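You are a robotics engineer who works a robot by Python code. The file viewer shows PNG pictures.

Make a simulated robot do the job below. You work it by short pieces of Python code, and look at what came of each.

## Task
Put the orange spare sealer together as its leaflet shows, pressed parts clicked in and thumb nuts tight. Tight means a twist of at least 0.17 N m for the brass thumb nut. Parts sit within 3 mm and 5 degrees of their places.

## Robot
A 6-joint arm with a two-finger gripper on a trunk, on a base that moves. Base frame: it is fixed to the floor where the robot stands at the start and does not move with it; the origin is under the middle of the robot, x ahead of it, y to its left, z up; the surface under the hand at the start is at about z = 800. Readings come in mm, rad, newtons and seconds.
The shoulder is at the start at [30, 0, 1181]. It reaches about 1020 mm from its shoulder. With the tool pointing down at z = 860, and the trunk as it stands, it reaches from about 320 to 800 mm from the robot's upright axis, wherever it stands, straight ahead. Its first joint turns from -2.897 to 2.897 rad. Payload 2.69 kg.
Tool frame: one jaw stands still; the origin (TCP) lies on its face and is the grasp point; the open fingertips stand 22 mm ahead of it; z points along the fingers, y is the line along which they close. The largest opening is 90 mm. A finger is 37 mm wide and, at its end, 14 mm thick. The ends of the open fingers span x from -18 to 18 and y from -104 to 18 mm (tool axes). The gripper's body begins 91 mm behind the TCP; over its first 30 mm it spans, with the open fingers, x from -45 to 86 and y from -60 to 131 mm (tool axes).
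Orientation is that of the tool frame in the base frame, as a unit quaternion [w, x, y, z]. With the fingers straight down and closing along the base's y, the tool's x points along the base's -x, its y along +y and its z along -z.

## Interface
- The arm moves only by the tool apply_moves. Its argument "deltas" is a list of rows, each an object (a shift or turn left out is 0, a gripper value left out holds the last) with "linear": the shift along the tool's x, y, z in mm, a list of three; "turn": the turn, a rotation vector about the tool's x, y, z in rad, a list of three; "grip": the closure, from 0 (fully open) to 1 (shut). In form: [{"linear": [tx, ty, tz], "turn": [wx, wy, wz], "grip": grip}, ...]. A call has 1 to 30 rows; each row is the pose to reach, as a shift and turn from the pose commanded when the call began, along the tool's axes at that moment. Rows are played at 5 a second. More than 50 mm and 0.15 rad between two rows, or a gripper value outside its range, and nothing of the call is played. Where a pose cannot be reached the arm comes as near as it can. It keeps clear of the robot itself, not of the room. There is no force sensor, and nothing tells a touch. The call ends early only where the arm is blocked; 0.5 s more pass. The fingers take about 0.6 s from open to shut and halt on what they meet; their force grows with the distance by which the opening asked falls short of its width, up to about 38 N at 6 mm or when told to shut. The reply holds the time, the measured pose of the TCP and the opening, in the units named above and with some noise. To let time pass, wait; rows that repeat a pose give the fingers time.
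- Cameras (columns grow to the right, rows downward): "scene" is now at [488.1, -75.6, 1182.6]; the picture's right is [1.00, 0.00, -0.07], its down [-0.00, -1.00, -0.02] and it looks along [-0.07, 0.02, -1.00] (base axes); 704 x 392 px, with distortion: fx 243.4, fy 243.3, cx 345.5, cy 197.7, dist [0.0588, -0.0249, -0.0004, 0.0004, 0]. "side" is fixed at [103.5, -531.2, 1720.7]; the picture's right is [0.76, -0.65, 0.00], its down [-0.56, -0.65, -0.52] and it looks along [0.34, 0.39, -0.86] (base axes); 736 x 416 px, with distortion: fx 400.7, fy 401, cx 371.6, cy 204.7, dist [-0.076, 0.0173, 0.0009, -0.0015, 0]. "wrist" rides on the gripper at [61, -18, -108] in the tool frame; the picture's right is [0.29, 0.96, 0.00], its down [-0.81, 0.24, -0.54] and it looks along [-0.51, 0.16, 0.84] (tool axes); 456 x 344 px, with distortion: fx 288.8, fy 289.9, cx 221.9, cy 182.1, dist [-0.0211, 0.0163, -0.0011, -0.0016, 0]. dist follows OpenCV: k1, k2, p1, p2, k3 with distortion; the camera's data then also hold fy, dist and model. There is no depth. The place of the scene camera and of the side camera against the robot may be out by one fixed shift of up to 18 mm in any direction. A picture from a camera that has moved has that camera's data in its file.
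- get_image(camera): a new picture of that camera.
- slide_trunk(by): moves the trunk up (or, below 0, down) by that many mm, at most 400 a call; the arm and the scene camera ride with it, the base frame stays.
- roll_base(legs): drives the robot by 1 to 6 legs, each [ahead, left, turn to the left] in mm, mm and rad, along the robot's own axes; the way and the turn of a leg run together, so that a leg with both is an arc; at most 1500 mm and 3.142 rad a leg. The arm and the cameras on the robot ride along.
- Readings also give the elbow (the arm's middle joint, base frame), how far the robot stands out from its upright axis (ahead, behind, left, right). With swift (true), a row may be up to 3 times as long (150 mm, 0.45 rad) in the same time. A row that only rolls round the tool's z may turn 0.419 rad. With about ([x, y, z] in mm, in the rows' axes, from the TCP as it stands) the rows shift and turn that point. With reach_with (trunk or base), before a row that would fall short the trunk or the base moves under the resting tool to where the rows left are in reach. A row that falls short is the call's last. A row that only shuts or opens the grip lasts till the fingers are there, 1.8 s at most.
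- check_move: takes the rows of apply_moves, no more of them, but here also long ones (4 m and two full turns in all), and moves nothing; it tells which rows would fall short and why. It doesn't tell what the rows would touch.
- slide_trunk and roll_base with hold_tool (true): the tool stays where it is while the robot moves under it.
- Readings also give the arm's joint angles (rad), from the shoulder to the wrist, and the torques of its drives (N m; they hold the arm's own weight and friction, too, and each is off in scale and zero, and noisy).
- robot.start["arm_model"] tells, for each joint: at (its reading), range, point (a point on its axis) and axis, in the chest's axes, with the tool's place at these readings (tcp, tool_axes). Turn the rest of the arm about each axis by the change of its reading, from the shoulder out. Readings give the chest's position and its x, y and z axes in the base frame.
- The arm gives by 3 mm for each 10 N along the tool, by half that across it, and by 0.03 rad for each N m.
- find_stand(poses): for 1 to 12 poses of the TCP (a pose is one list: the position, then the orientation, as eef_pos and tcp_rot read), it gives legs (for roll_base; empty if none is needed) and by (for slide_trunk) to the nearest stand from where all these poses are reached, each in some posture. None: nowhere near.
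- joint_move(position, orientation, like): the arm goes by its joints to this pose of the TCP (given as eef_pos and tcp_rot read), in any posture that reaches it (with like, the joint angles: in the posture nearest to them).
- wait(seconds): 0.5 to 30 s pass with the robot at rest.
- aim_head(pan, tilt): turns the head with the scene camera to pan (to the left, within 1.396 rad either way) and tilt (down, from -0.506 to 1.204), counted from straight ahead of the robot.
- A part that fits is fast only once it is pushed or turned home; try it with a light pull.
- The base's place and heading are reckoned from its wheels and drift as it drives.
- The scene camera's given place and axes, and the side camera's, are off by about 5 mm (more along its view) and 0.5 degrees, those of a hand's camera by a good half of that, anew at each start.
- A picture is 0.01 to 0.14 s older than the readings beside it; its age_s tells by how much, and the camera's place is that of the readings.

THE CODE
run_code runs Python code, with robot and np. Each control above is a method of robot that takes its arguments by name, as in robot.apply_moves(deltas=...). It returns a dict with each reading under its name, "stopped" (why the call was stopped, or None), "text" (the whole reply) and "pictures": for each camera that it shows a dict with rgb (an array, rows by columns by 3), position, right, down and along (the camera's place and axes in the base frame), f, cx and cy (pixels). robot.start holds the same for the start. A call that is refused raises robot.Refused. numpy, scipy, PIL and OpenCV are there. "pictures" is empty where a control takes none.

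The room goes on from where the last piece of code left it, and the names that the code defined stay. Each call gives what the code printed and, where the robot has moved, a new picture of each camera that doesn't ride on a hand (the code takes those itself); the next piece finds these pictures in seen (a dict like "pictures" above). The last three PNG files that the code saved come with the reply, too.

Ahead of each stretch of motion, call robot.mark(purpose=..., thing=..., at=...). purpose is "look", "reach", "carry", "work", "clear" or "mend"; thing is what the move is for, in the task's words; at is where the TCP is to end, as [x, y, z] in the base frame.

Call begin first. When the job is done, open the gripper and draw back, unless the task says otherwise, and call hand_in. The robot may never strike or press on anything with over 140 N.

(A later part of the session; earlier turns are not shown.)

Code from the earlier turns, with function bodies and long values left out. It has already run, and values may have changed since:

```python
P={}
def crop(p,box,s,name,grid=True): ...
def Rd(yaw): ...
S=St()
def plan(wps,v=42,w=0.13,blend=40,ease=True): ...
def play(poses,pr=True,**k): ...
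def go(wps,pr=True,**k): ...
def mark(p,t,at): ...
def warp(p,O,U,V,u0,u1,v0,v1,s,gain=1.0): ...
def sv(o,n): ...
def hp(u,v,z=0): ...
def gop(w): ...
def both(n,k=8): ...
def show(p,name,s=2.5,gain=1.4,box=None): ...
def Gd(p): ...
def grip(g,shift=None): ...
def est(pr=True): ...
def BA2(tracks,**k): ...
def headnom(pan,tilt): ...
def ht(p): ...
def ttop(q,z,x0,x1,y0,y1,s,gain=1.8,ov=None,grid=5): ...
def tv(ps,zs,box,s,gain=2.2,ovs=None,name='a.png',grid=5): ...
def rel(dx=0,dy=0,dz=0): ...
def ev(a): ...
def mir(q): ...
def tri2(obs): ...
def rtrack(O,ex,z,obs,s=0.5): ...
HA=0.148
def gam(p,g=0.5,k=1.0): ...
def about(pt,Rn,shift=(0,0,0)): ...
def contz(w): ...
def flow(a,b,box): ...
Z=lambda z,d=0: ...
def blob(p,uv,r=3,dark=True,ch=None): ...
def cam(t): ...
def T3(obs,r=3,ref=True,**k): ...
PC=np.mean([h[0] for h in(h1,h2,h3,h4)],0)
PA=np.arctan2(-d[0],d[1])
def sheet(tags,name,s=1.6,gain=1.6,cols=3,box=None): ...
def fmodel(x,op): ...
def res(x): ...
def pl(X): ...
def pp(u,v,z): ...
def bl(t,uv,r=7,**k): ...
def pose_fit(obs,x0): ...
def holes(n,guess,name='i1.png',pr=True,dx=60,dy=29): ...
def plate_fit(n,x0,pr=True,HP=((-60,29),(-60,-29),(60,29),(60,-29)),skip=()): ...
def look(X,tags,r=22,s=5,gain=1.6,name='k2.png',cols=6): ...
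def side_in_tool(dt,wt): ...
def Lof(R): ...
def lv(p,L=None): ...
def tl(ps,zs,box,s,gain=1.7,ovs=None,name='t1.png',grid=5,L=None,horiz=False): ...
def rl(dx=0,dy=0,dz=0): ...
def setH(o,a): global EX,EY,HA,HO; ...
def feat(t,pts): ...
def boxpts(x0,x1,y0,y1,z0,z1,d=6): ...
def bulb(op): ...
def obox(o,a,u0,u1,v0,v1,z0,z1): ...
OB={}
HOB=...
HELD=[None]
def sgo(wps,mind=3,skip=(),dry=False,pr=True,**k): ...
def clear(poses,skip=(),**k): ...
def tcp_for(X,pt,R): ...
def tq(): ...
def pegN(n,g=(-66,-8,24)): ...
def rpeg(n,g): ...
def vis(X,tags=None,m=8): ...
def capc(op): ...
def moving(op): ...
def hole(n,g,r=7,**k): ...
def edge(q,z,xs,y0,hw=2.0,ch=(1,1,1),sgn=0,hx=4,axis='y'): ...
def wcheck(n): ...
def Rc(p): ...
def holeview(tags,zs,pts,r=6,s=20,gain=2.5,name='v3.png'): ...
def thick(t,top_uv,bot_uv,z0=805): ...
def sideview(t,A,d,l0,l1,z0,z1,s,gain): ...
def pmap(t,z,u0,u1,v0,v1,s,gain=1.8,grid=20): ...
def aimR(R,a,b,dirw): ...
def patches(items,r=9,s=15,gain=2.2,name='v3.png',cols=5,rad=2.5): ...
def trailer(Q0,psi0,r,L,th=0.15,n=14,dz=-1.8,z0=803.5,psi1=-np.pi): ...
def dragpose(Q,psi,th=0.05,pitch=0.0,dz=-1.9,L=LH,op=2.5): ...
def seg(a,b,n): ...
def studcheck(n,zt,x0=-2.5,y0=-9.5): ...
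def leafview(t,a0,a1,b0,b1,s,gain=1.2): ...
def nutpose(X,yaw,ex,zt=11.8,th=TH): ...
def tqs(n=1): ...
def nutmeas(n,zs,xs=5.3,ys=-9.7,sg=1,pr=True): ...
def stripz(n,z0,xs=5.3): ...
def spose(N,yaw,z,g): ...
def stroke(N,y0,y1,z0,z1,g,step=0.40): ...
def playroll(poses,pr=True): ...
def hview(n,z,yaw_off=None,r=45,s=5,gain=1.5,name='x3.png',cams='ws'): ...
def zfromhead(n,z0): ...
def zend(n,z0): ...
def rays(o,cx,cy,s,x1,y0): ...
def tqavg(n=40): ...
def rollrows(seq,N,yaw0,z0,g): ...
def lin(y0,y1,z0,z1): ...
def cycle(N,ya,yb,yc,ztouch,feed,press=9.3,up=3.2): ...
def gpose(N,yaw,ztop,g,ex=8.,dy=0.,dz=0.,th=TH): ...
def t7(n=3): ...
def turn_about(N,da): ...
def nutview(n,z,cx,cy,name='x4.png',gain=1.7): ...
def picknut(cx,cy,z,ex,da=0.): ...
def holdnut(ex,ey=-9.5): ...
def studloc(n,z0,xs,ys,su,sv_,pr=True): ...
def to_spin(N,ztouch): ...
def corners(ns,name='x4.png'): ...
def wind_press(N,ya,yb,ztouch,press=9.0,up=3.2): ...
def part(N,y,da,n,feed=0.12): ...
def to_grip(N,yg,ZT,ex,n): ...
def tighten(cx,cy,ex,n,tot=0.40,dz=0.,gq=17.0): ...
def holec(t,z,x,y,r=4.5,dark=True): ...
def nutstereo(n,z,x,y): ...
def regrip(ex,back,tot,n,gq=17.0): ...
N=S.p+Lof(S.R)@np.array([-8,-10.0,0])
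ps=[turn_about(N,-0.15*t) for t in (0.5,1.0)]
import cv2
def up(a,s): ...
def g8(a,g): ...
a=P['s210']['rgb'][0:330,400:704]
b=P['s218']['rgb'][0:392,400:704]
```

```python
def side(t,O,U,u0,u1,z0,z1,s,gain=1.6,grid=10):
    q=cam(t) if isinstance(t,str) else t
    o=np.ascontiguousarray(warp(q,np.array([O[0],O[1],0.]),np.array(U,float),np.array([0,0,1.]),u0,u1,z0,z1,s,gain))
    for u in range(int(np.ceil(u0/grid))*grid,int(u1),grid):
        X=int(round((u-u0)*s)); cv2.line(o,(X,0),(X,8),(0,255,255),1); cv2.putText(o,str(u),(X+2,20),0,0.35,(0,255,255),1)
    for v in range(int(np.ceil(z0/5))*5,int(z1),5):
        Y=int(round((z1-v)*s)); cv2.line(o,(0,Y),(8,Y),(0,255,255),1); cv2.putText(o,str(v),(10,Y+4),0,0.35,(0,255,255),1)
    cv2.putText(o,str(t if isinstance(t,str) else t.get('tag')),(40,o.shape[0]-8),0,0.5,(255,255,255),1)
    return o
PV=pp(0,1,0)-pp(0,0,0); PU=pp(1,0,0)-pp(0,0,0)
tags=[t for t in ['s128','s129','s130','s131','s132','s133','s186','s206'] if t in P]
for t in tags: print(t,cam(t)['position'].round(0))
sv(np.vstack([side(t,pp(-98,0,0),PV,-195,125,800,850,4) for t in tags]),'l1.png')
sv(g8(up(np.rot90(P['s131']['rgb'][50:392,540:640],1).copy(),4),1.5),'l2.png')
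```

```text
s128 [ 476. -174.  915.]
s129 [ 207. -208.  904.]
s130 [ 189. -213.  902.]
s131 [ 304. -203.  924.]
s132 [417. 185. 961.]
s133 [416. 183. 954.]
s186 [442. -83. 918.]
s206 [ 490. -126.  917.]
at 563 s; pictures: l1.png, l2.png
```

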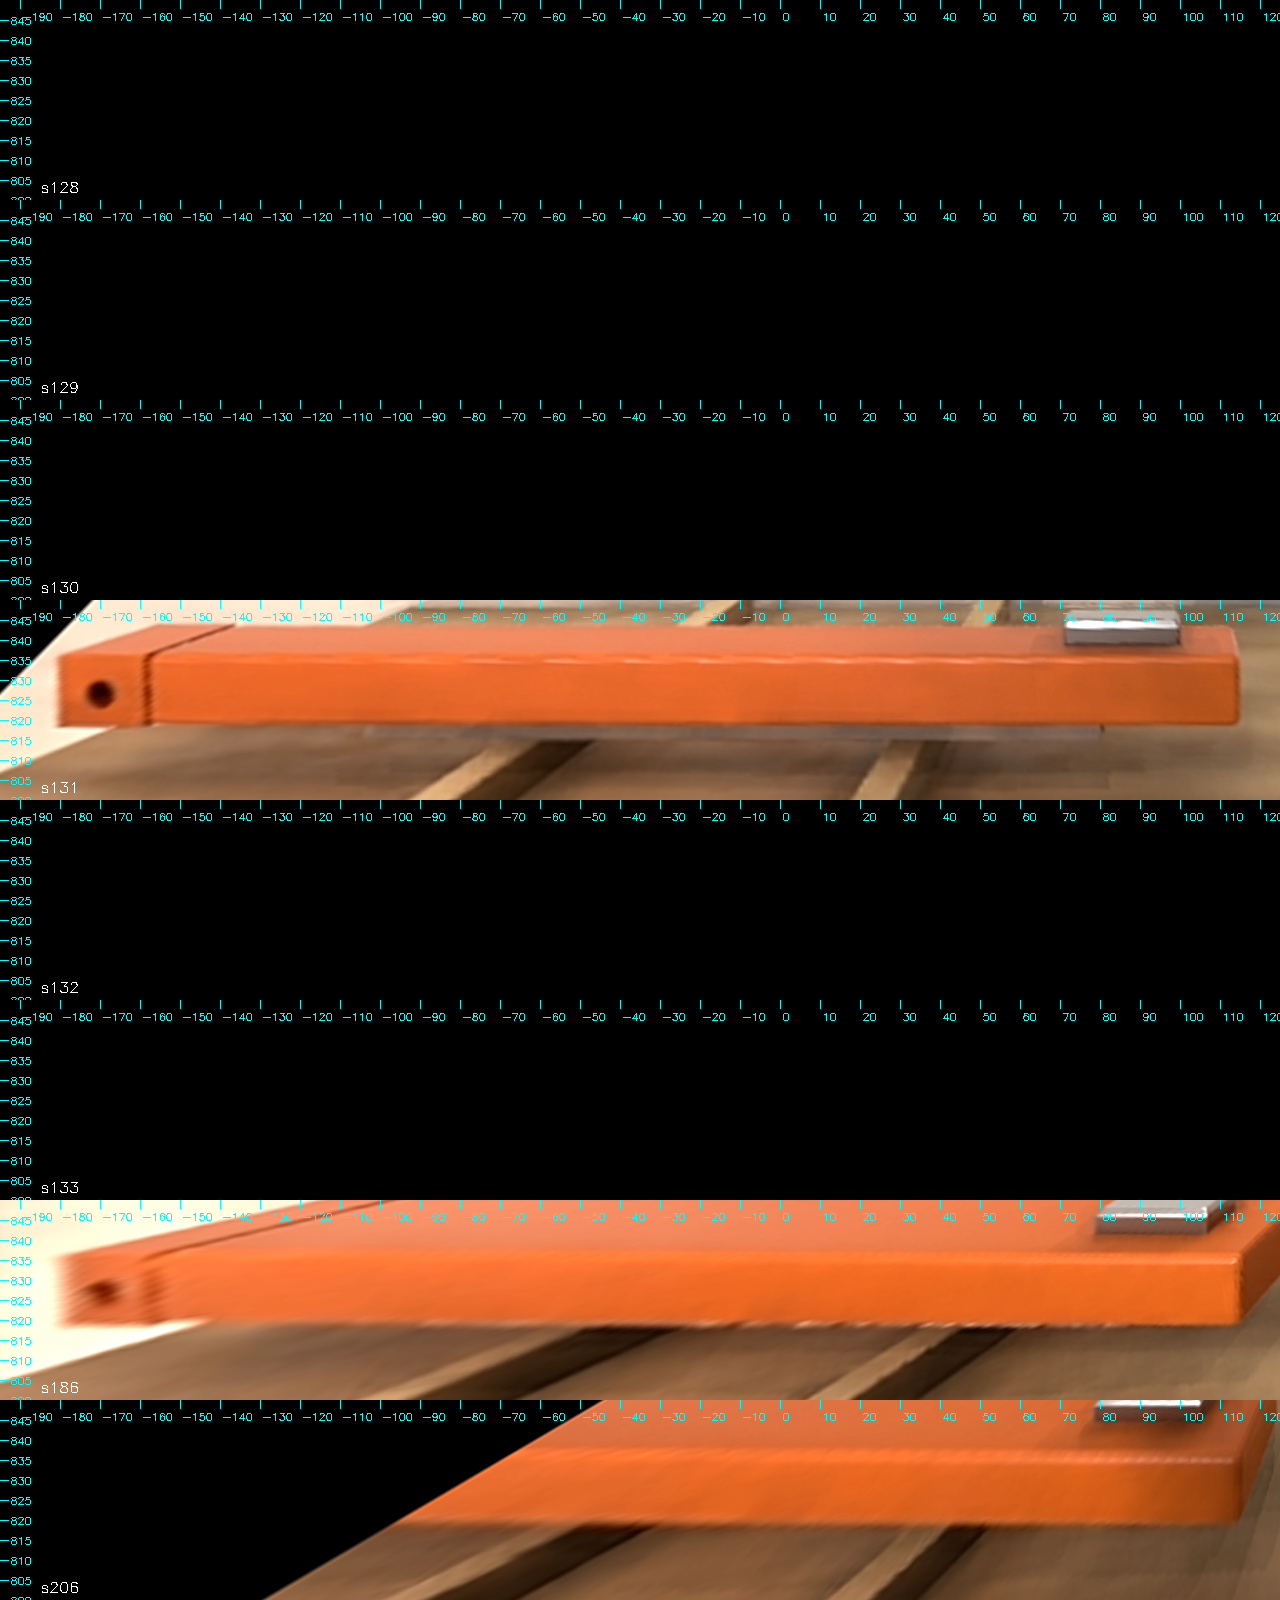

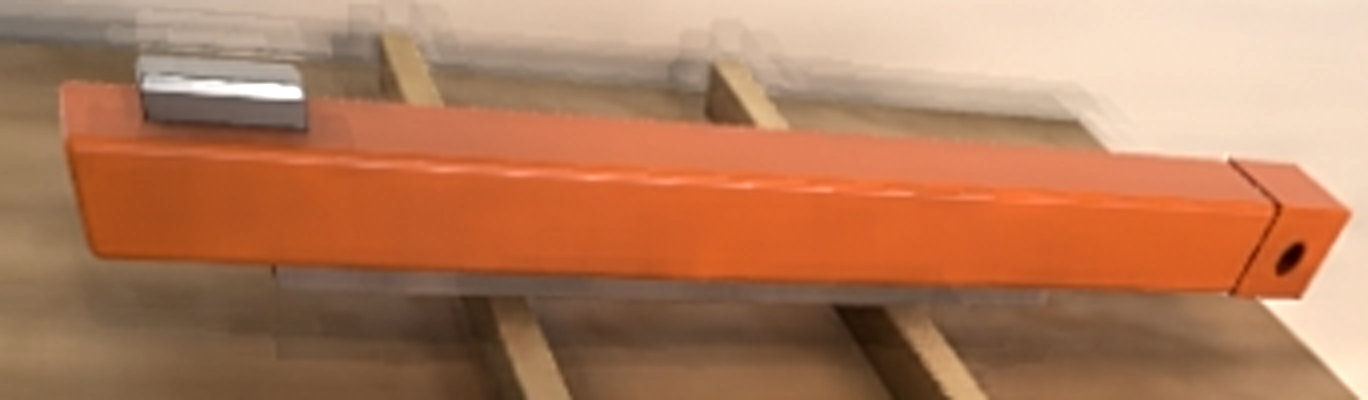

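```python
HOB['nutNm']=(-41.5,-16.5,-72.5,-47.5,868,883)
print(OB['arm'],OB['tang'],OB['bat1'],OB['pin'],OB['block'],OB['pad'])
OB['arm']=obox(PC,PA,-98,-72,-181,115,811.5,837); OB['tang']=obox(PC,PA,-90,-80,71,101,836,845)
RA=Rd(PA-np.pi/2)
GA=pp(-85,-32,827.5)                       # arm centre at the grasp
pg=tcp_for(GA,np.array([0,-17.5,8.5]),RA)   # 4.5 mm clear of the fixed pad
print(pg)
HELD[0]=None
mark('clear','brass thumb nut',rl(0,1,-24))
play([(S.p,S.R,gop(27))],pr=False)
mark('reach','orange arm',pg)
wps=[(rl(0,1,-24),S.R,gop(27),14),(S.p+[25,-25,58],Rd(-0.2),gop(30),30),(pg+[-40,55,95],Rd(-1.3),gop(38)),(pg+[0,0,34],RA,gop(38),25)]
sgo(wps,mind=1.0,blend=25,skip=[k for k in HOB if k.startswith('stud')]+['nutNm'])
est(); both(223,6)
```

```text
(array([ 672.69, -253.83,    0.  ]), np.float64(0.124040159664096), array([ -98., -183.,  809.]), array([-72., 116., 833.])) (array([ 672.69, -253.83,    0.  ]), np.float64(0.124040159664096), array([-90.,  72., 833.]), array([-80., 103., 841.])) (array([ 672.69, -253.83,    0.  ]), np.float64(0.124040159664096), array([-380.,   27.,  801.]), array([ 48.,  35., 810.])) (array([655.6, -34.3,   0. ]), np.float64(0.124040159664096), array([ -6.5,  -6.5, 846. ]), array([  6.5,   6.5, 860. ])) (array([ 672.69, -253.83,    0.  ]), np.float64(0.124040159664096), array([ -4.4, 207. , 801. ]), array([ 22.5, 234. , 846. ])) (array([ 466., -105.,    0.]), 0.66, array([-19., -28., 801.]), array([ 19.,  28., 820.]))
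[ 610.47 -291.44  836.  ]
clearance: ['fixed/hat 3.5 @1/18', 'fixed/rail 7.4 @1/18', 'moving/stripN 10.6 @1/18', 'fixed/stripN 11.0 @1/18', 'fixed/arm 11.9 @18/18', 'moving/hat 13.0 @1/18']
18 rows; every row is in reach
t 568.1 pos [ 609.9 -295.2  868. ] err [-0.57 -3.76 -2.  ] rerr [0.006, 0.0, -0.002] open 38.0 stop None 
  q [0.183, 1.101, 0.0, 1.197, 0.007, 0.84, 1.264] tq [-0.98, -32.61, 0.34, -8.48, -0.08, 0.07, 0.05]
hand [ 609.84 -295.23  868.37] - cmd [-0.63 -3.79 -1.63] cam-eef [-0.18 -0.07  1.05] rot mrad [ 5.38 -2.25 -3.64]
at 568 s; pictures: scene, side
```

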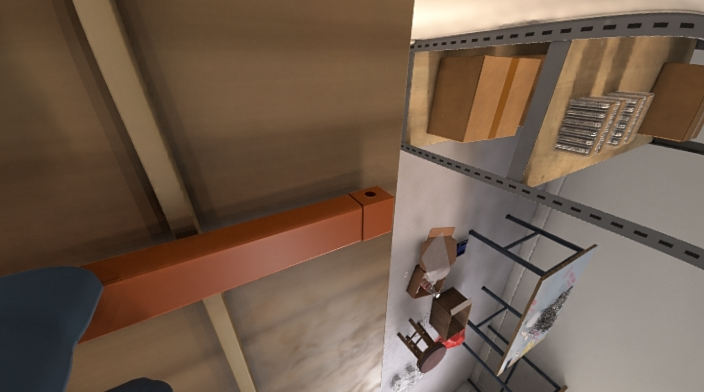

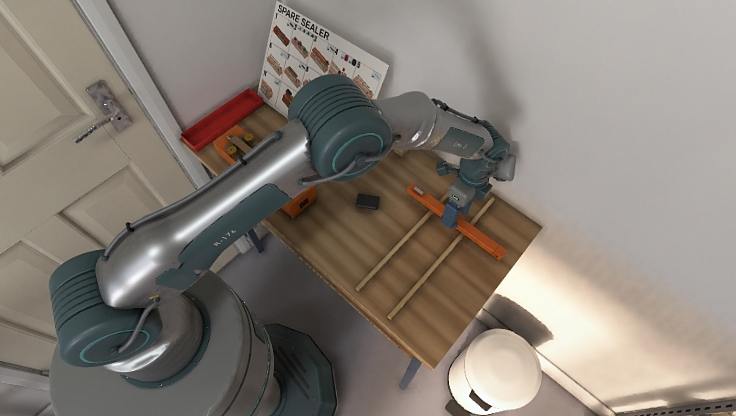

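```python
print(lv(P['s223'])['position'],lv(P['w223'])['position'])
sv(g8(up(P['w223']['rgb'],2),1.5),'l2.png')
tl(['w223','s223'],[32.0],(-165,50,-45,15),4.5,gain=1.5,horiz=True,ovs=[[('r',-1,-17.5,295,26)]])
```

```text
[-60.37  66.73 -69.14] [  61.32  -15.17 -107.  ]
at 568 s; pictures: l2.png, t1.png
```

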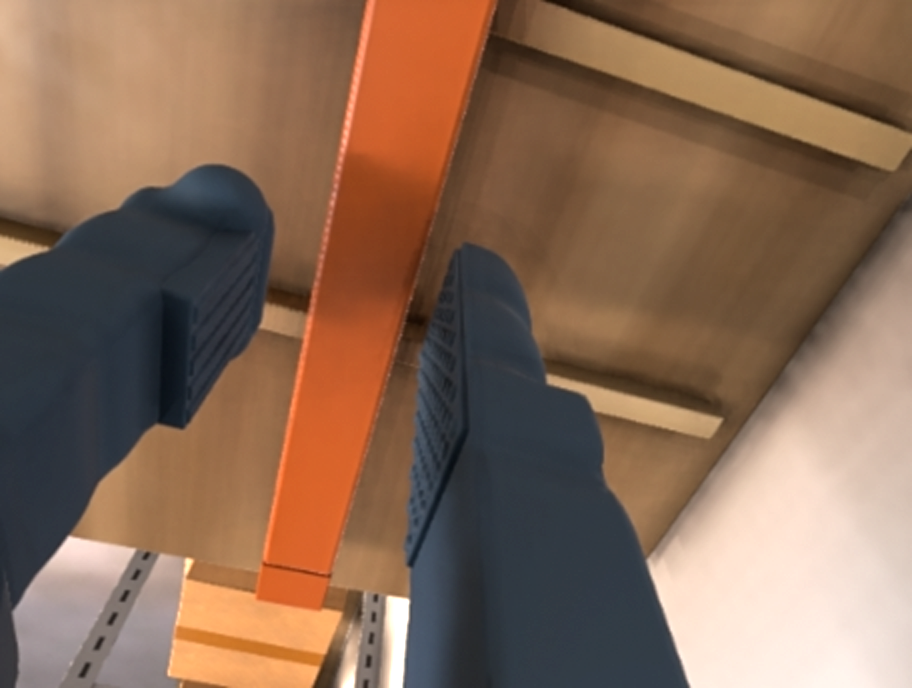

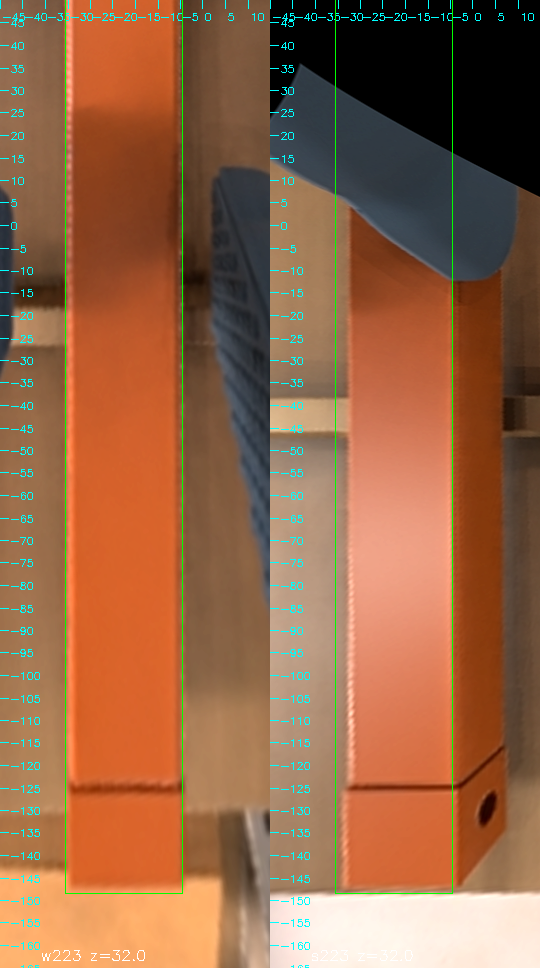

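```python
q=lv(P['w223']); xs=[40,20,-40,-70,-100,-115,-135,-143]
e1=edge(q,32.5,xs,-30.3,hw=2.5,ch=(1,0,-1)); e2=edge(q,32.5,xs,-4.7,hw=2.5,ch=(1,0,-1)); print(e1,e2,e2-e1,(e1+e2)/2,np.polyfit(xs,(e1+e2)/2,1))
q=lv(P['s223']); xs=[-20,-40,-70,-100,-115,-135,-143]
print(edge(q,32.5,xs,-28.5,hw=2.5,ch=(1,0,-1)),edge(q,32.5,xs,-4.7,hw=2.5,ch=(1,1,1)))
```

```text
[-30.82 -30.72 -30.41 -30.28 -30.19 -30.04 -30.49 -30.41] [-5.41 -5.09 -5.14 -5.02 -5.01 -5.2  -4.49 -4.58] [25.41 25.63 25.27 25.26 25.18 24.84 26.   25.83] [-18.12 -17.91 -17.77 -17.65 -17.6  -17.62 -17.49 -17.5 ] [ -0.   -17.91]
[-28.24 -28.3  -28.4  -28.18 -27.91 -29.23 -29.3 ] [-4.98 -4.98 -4.99 -4.91 -4.88 -3.79 -3.91]
at 568 s; pictures: none, as the robot has not moved
```

```python
mark('reach','orange arm',rl(0,-4.2,32))
ps=plan([(rl(0,-1.5,20),S.R,gop(36),14),(rl(0,-4.2,32),S.R,gop(32),9)],blend=5)
pe=ps[-1][0]
play(ps+[(pe,S.R,gop(16)),(pe,S.R,gop(16))]); est(); both(224,6)
print(S.op)
tl(['w224','s224'],[1.0],(-165,50,-45,15),4.5,gain=1.5,horiz=True,ovs=[[('r',0,-13,295,26)]])
```

```text
t 569.9 pos [ 604.  -295.3  836.8] err [-2.3  -3.34 -1.2 ] rerr [0.008, 0.003, -0.004] open 25.2 stop None 
  q [0.185, 1.15, 0.0, 1.192, 0.01, 0.799, 1.26] tq [-1.8, -33.88, 0.21, -8.29, -0.15, -0.01, 0.12]
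hand [ 604.36 -295.03  836.76] - cmd [-1.93 -3.08 -1.24] cam-eef [ 1.04  0.76 -0.1 ] rot mrad [ 7.17  3.06 -5.59]
25.2
at 570 s; pictures: scene, side, t1.png
```

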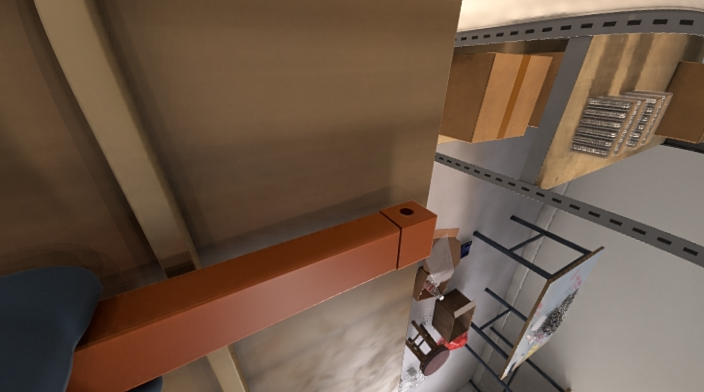

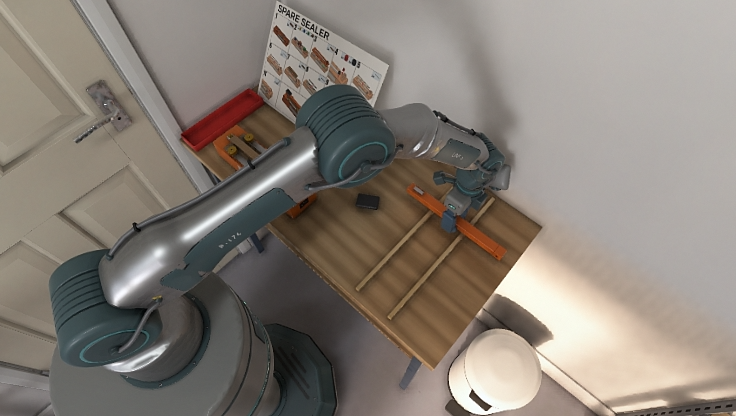

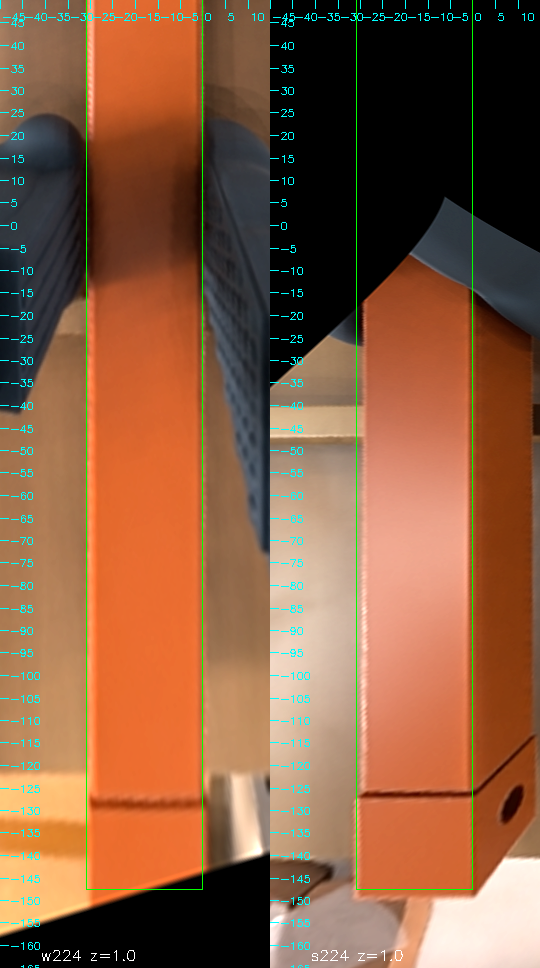

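```python
HELD[0]=np.vstack([boxpts(-147,149,-26,0,0,18),boxpts(-72,112,-20,-6,18,25),boxpts(105,135,-18,-8,-8,0)])
OBarm=OB.pop('arm'); OBtang=OB.pop('tang')
RH=Rd(HA-np.pi/2)
pf=tcp_for(hp(0,-20,894),np.array([0,-12.7,9.0]),RH); print(pf)
mark('carry','orange arm',pf)
wps=[(S.p+[0,0,30],S.R,None,16),(S.p+[-70,60,95],S.R,None),(pf+[20,-70,48],RH,None),(pf+[0,0,24],RH,None,22)]
sgo(wps,mind=1.0,blend=40,skip=['bat1','bat2'])
est(); both(225,6); print(S.op)
sv(g8(up(P['w225']['rgb'],2),1.5),'l2.png')
```

```text
[321.83 152.19 903.  ]
clearance: ['held/brkN 5.0 @18/18', 'held/brkF 5.2 @18/18', 'head/wall 18.7 @1/18', 'held/table 20.0 @1/18', 'held/nutNm 21.1 @18/18', 'held/nutNp 21.1 @18/18']
18 rows; every row is in reach
t 574.6 pos [321.1 150.8 927.1] err [-0.73 -1.39  0.1 ] rerr [0.006, -0.002, -0.004] open 25.2 stop None 
  q [-0.686, 0.672, 0.0, 1.957, 0.005, 0.503, 2.126] tq [-0.82, -25.23, -0.23, -6.35, 0.12, -0.09, 0.0]
hand [321.44 150.52 927.26] - cmd [-0.39 -1.67  0.26] cam-eef [ 0.96 -0.8   0.46] rot mrad [ 5.4  -2.5  -6.94]
25.2
at 575 s; pictures: scene, side, l2.png
```

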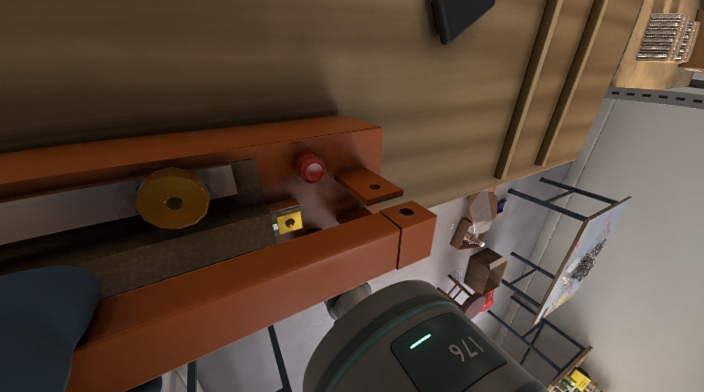

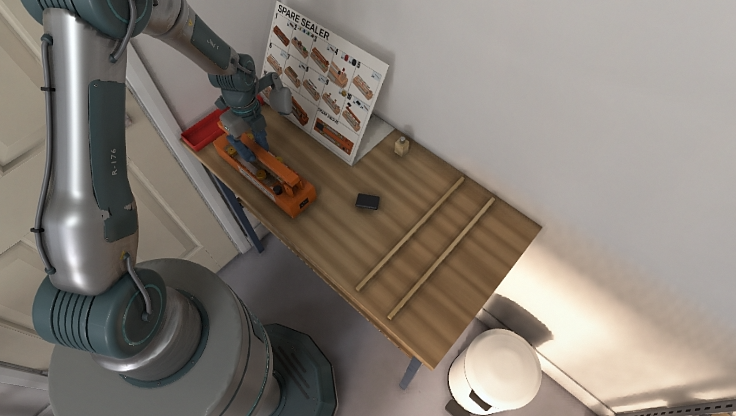

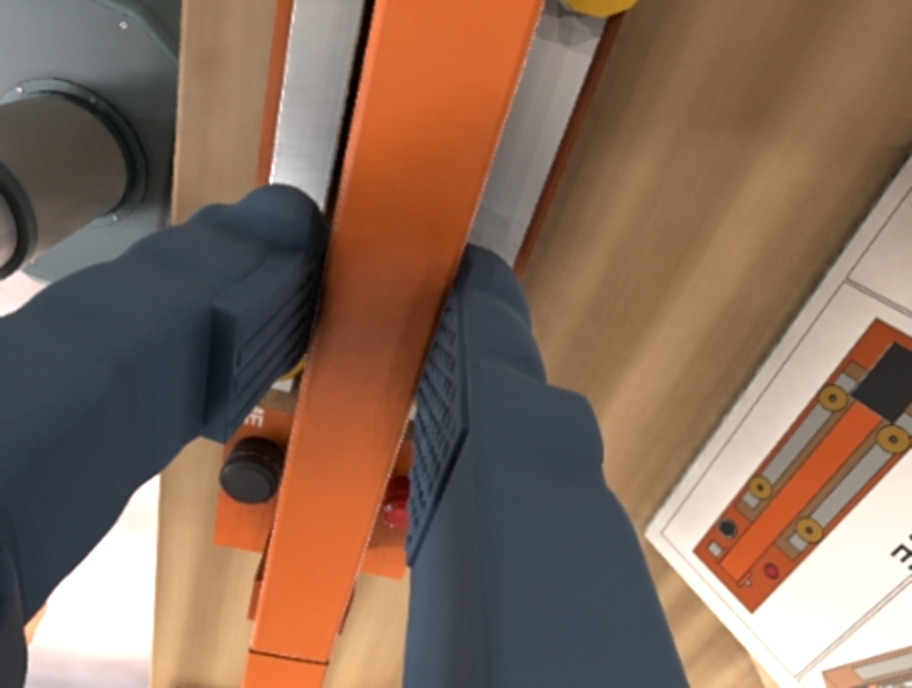

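```python
def tside(q,y,x0,x1,z0,z1,s,gain=1.8,grid=5,ov=None):
    """plane y=const of the level frame; right = -x, down = +z"""
    o=np.ascontiguousarray(warp(q,np.array([0,y*1.,0]),np.array([-1.,0,0]),np.array([0,0,-1.]),-x1,-x0,-z1,-z0,s,gain))
    for u in range(int(np.ceil(x0/grid))*grid,int(x1),grid):
        X=int(round((x1-u)*s)); cv2.line(o,(X,0),(X,8),(0,255,255),1); cv2.putText(o,str(u),(X+2,20),0,0.35,(0,255,255),1)
    for v in range(int(np.ceil(z0/grid))*grid,int(z1),grid):
        Y=int(round((v-z0)*s)); cv2.line(o,(0,Y),(8,Y),(0,255,255),1); cv2.putText(o,str(v),(10,Y+4),0,0.35,(0,255,255),1)
    for cx,cz,r in ov or []: cv2.circle(o,(int(round((x1-cx)*s*8)),int(round((cz-z0)*s*8))),int(round(r*s*8)),(0,255,0),1,cv2.LINE_AA,3)
    cv2.putText(o,'%s y=%.1f'%(q.get('tag'),y),(40,o.shape[0]-8),0,0.5,(255,255,255),1)
    return o
q=lv(P['s225'])
sv(np.hstack([tside(q,y,-160,-110,-8,70,10,2.0) for y in (0.8,5.8)]),'x4.png')
tl(['w225','s225'],[23.0],(-165,-95,-40,15),10,gain=1.5,horiz=True,ovs=[[('r',-136,-12.7,24,36)]])
crop(g8(P['s225']['rgb'],1.8),(320,155,450,275),9,'l2.png');
```

```text
at 575 s; pictures: x4.png, t1.png, l2.png
```

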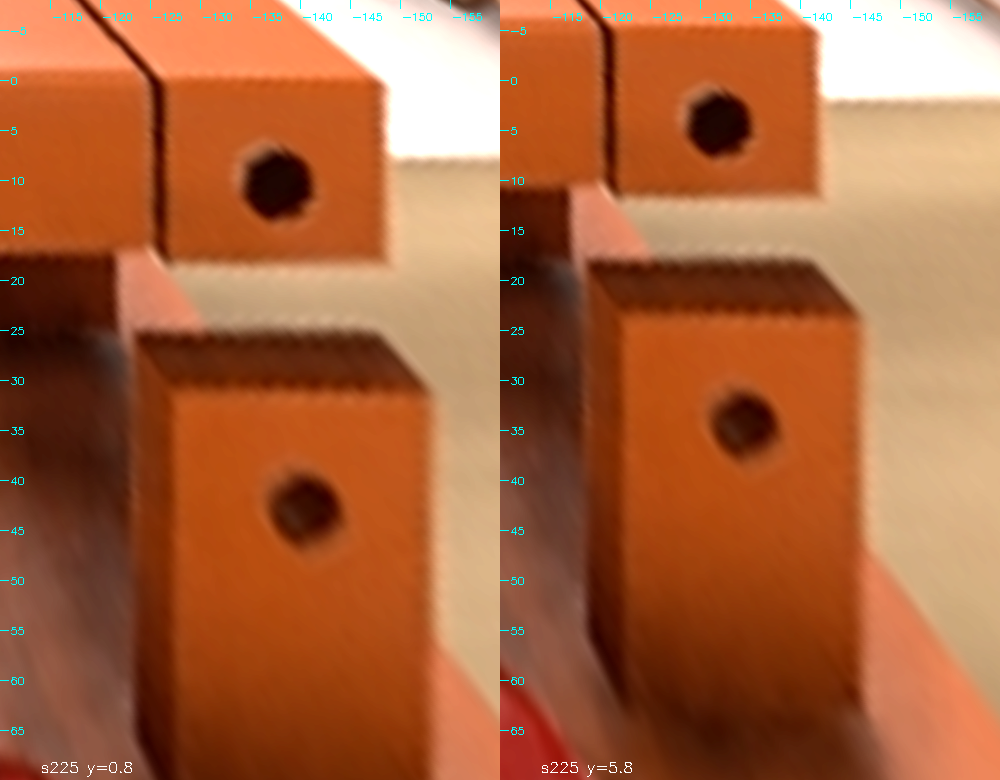

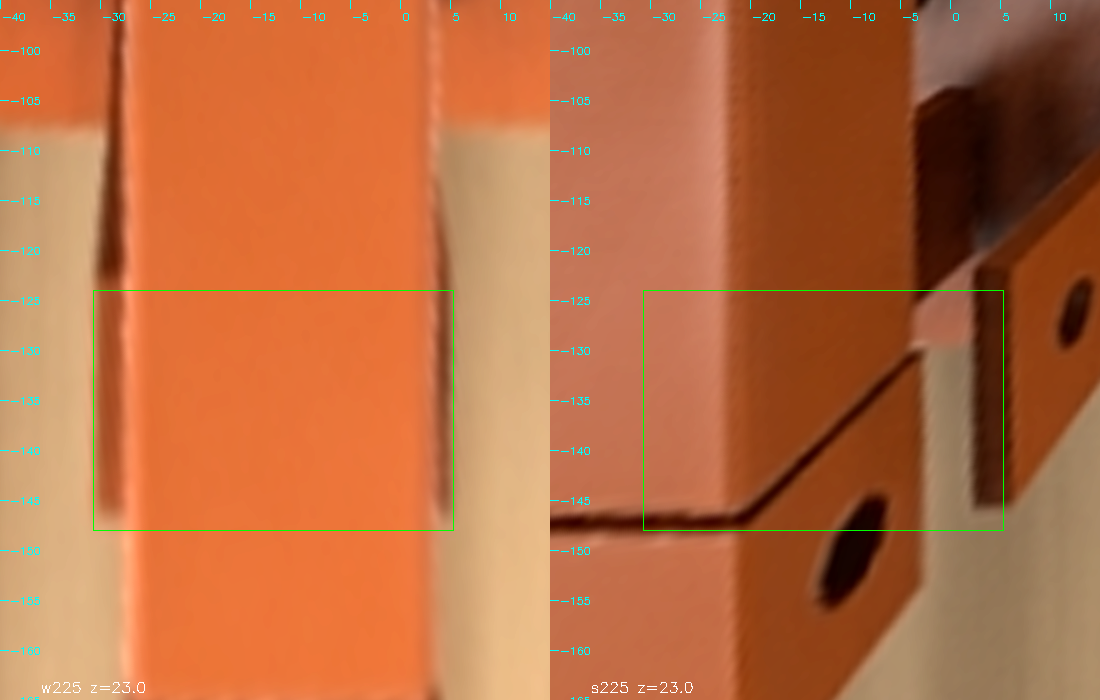

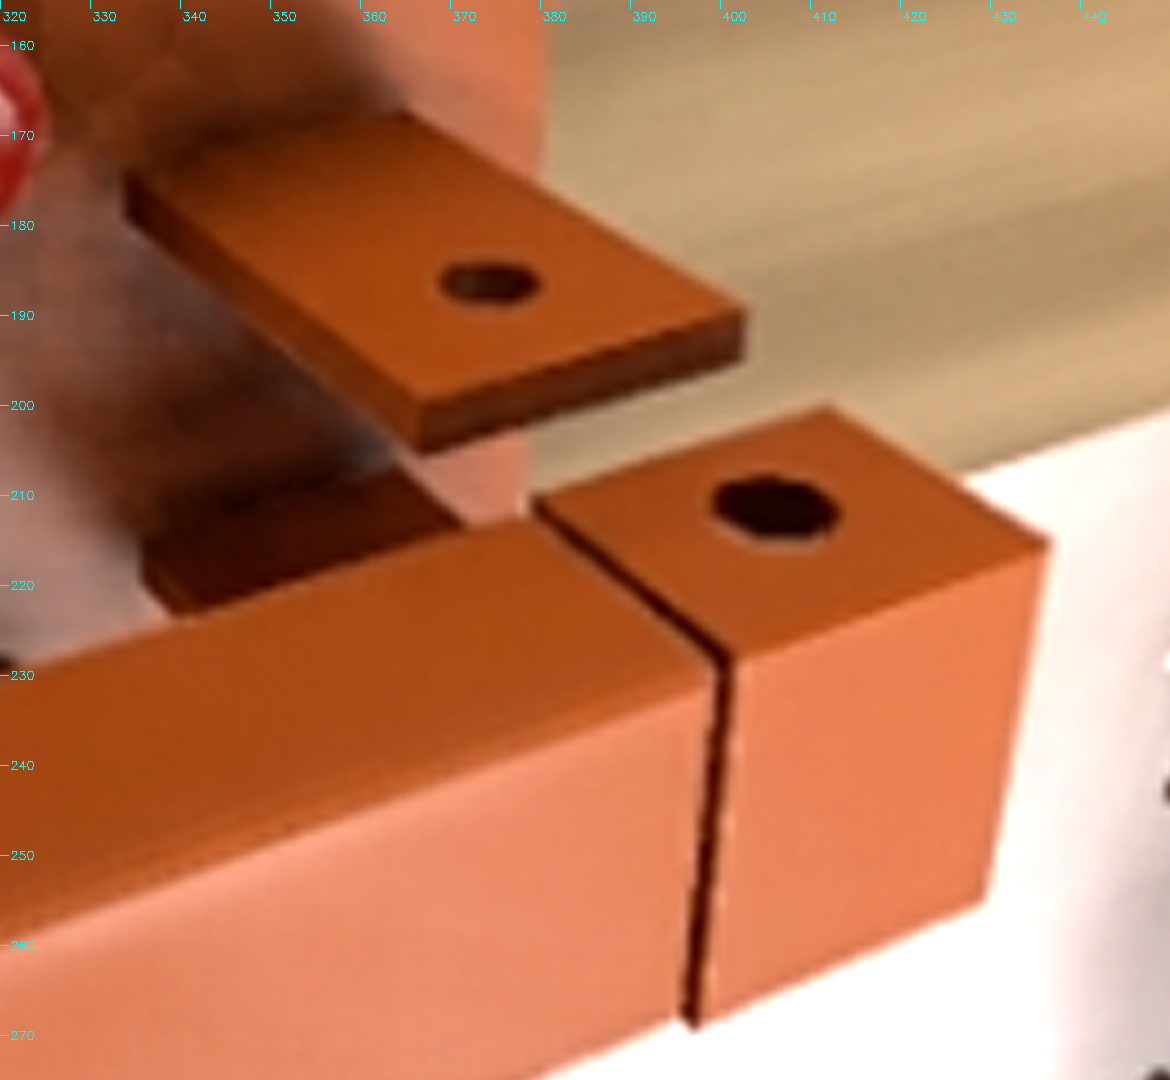

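```python
q=lv(P['w225'])
xs=[-128,-134,-140]
a=edge(q,23,xs,-30.6,hw=1.6,ch=(0,1,1),hx=2.5); b=edge(q,23,xs,5.1,hw=1.3,ch=(0,1,1),hx=2.5); print('brk',a,b,(a+b)/2)
xs=[40,25,-50,-80,-110,-131,-136]
a=edge(q,0,xs,-25.6,hw=1.6,ch=(1,0,-1),hx=2.5); b=edge(q,0,xs,0.3,hw=1.6,ch=(1,0,-1),hx=2.5); print('arm',a,b,(a+b)/2)
tl(['w225'],[58.8,63.3],(-170,90,-65,40),4,gain=1.5,ovs=[[('r',21.6,-12.7,170,74)],[('r',1.6,-12.7,320,85)]])
tl(['s225'],[58.8,63.3,44.5],(-170,30,-25,40),5,gain=1.9,name='t2.png',ovs=[[('r',21.6,-12.7,170,74)],[('r',1.6,-12.7,320,85)],[('c',-38.4,16.3,12.5)]])
```

```text
brk [-30.43 -30.5  -30.5 ] [5.01 4.98 5.03] [-12.71 -12.76 -12.73]
arm [-25.82 -25.65 -25.8  -25.29 -25.18 -25.53 -25.48] [-0.28 -0.22 -0.57 -0.21 -0.14  0.39  0.3 ] [-13.05 -12.93 -13.19 -12.75 -12.66 -12.57 -12.59]
at 575 s; pictures: t1.png, t2.png
```

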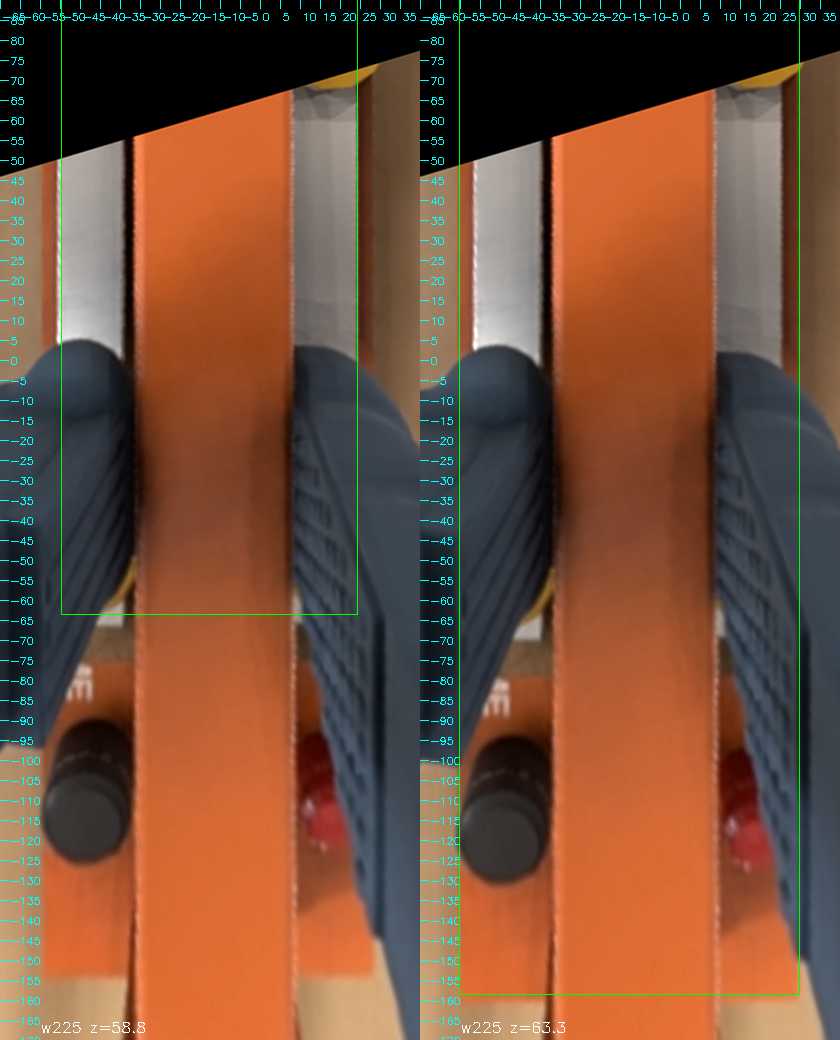

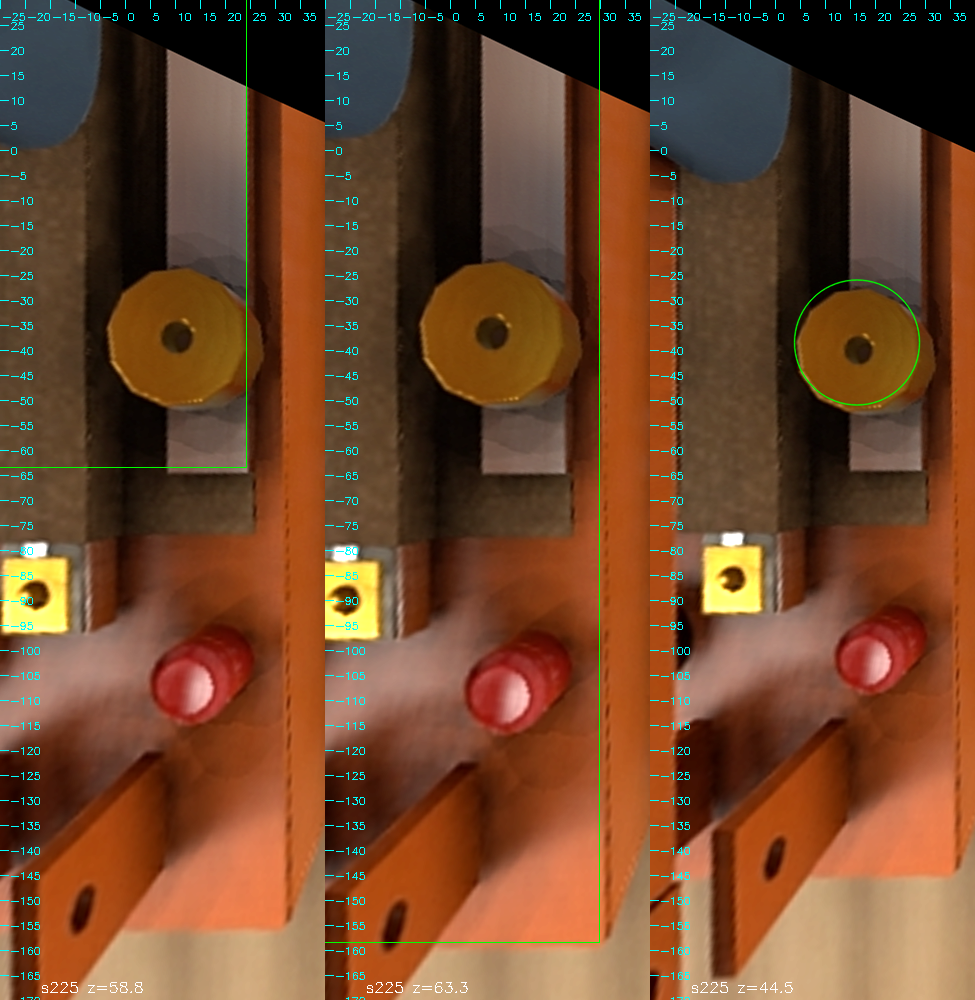

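```python
mark('carry','orange arm',rl(3.2,0,24))
go([(rl(3.2,0,3),S.R,None,4),(rl(3.2,0,9),S.R,None,4),(rl(3.2,0,21),S.R,None,6)],ease=False,blend=1)
est(); both(226,6)
q=lv(P['s226'])
sv(np.hstack([tside(q,y,-160,-110,-8,50,10,2.0) for y in (0.8,5.8)]),'x4.png')
tl(['w226','s226'],[1.0],(-165,-95,-40,15),10,gain=1.5,horiz=True,ovs=[[('r',-137.6,-12.7,24,36)]])
```

```text
t 576.0 pos [321.6 152.7 906.1] err [ 0.2  -2.66  0.1 ] rerr [0.006, 0.0, -0.004] open 25.2 stop None 
  q [-0.691, 0.717, 0.0, 1.948, 0.005, 0.468, 2.129] tq [-0.68, -26.2, 0.53, -5.85, 0.01, 0.07, 0.03]
hand [321.76 153.36 906.15] - cmd [ 0.36 -2.    0.15] cam-eef [0.46 1.89 0.13] rot mrad [ 5.22 -1.46 -6.71]
at 576 s; pictures: scene, side, x4.png, t1.png
```

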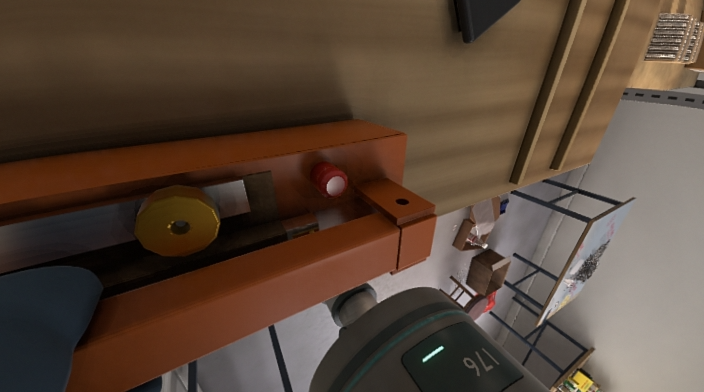

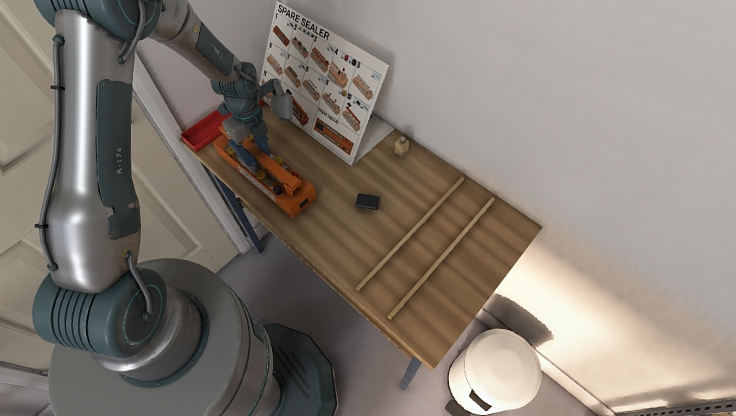

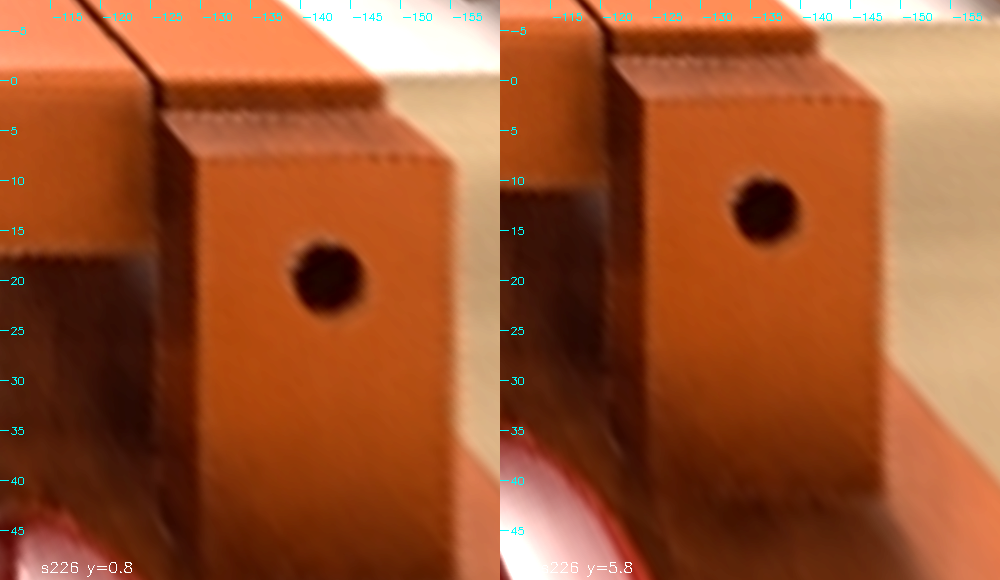

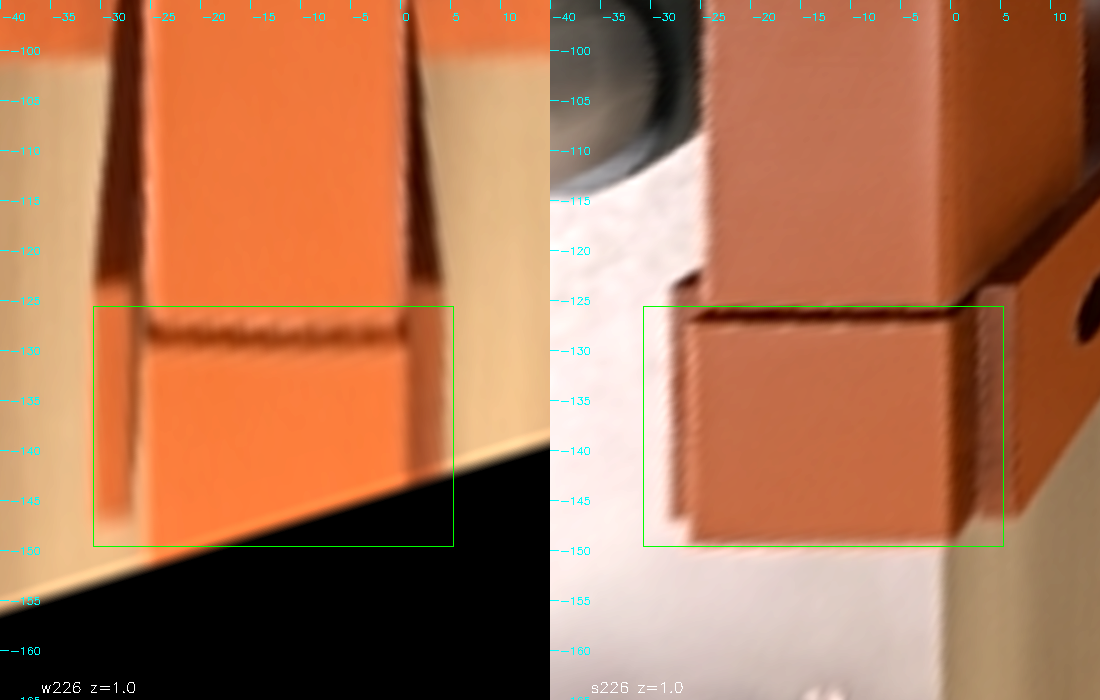

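```python
go([(rl(0.6,-0.4,4.5),S.R,None,2.5)],ease=False)
est(); both(227,8); print(S.last['joint torques'])
q=lv(P['s227'])
sv(np.hstack([tside(q,y,-160,-110,-8,50,10,2.0) for y in (0.8,5.8)]),'x4.png')
tl(['w227','s227'],[-0.5],(-160,-110,-35,12),13,gain=1.5,horiz=True,ovs=[[('r',-137.0,-12.7,24,36)]])
```

```text
t 576.6 pos [319.9 152.7 902.2] err [-1.02 -3.2   0.7 ] rerr [0.006, -0.002, -0.007] open 25.2 stop None 
  q [-0.691, 0.724, 0.0, 1.95, 0.01, 0.459, 2.128] tq [-1.56, -25.4, 0.67, -6.3, -0.16, 0.18, 0.06]
hand [320.18 152.97 902.44] - cmd [-0.74 -2.93  0.94] cam-eef [0.8  0.77 0.69] rot mrad [ 8.56 -3.18 -5.89]
[-1.56, -25.4, 0.67, -6.3, -0.16, 0.18, 0.06]
at 577 s; pictures: scene, side, x4.png, t1.png
```

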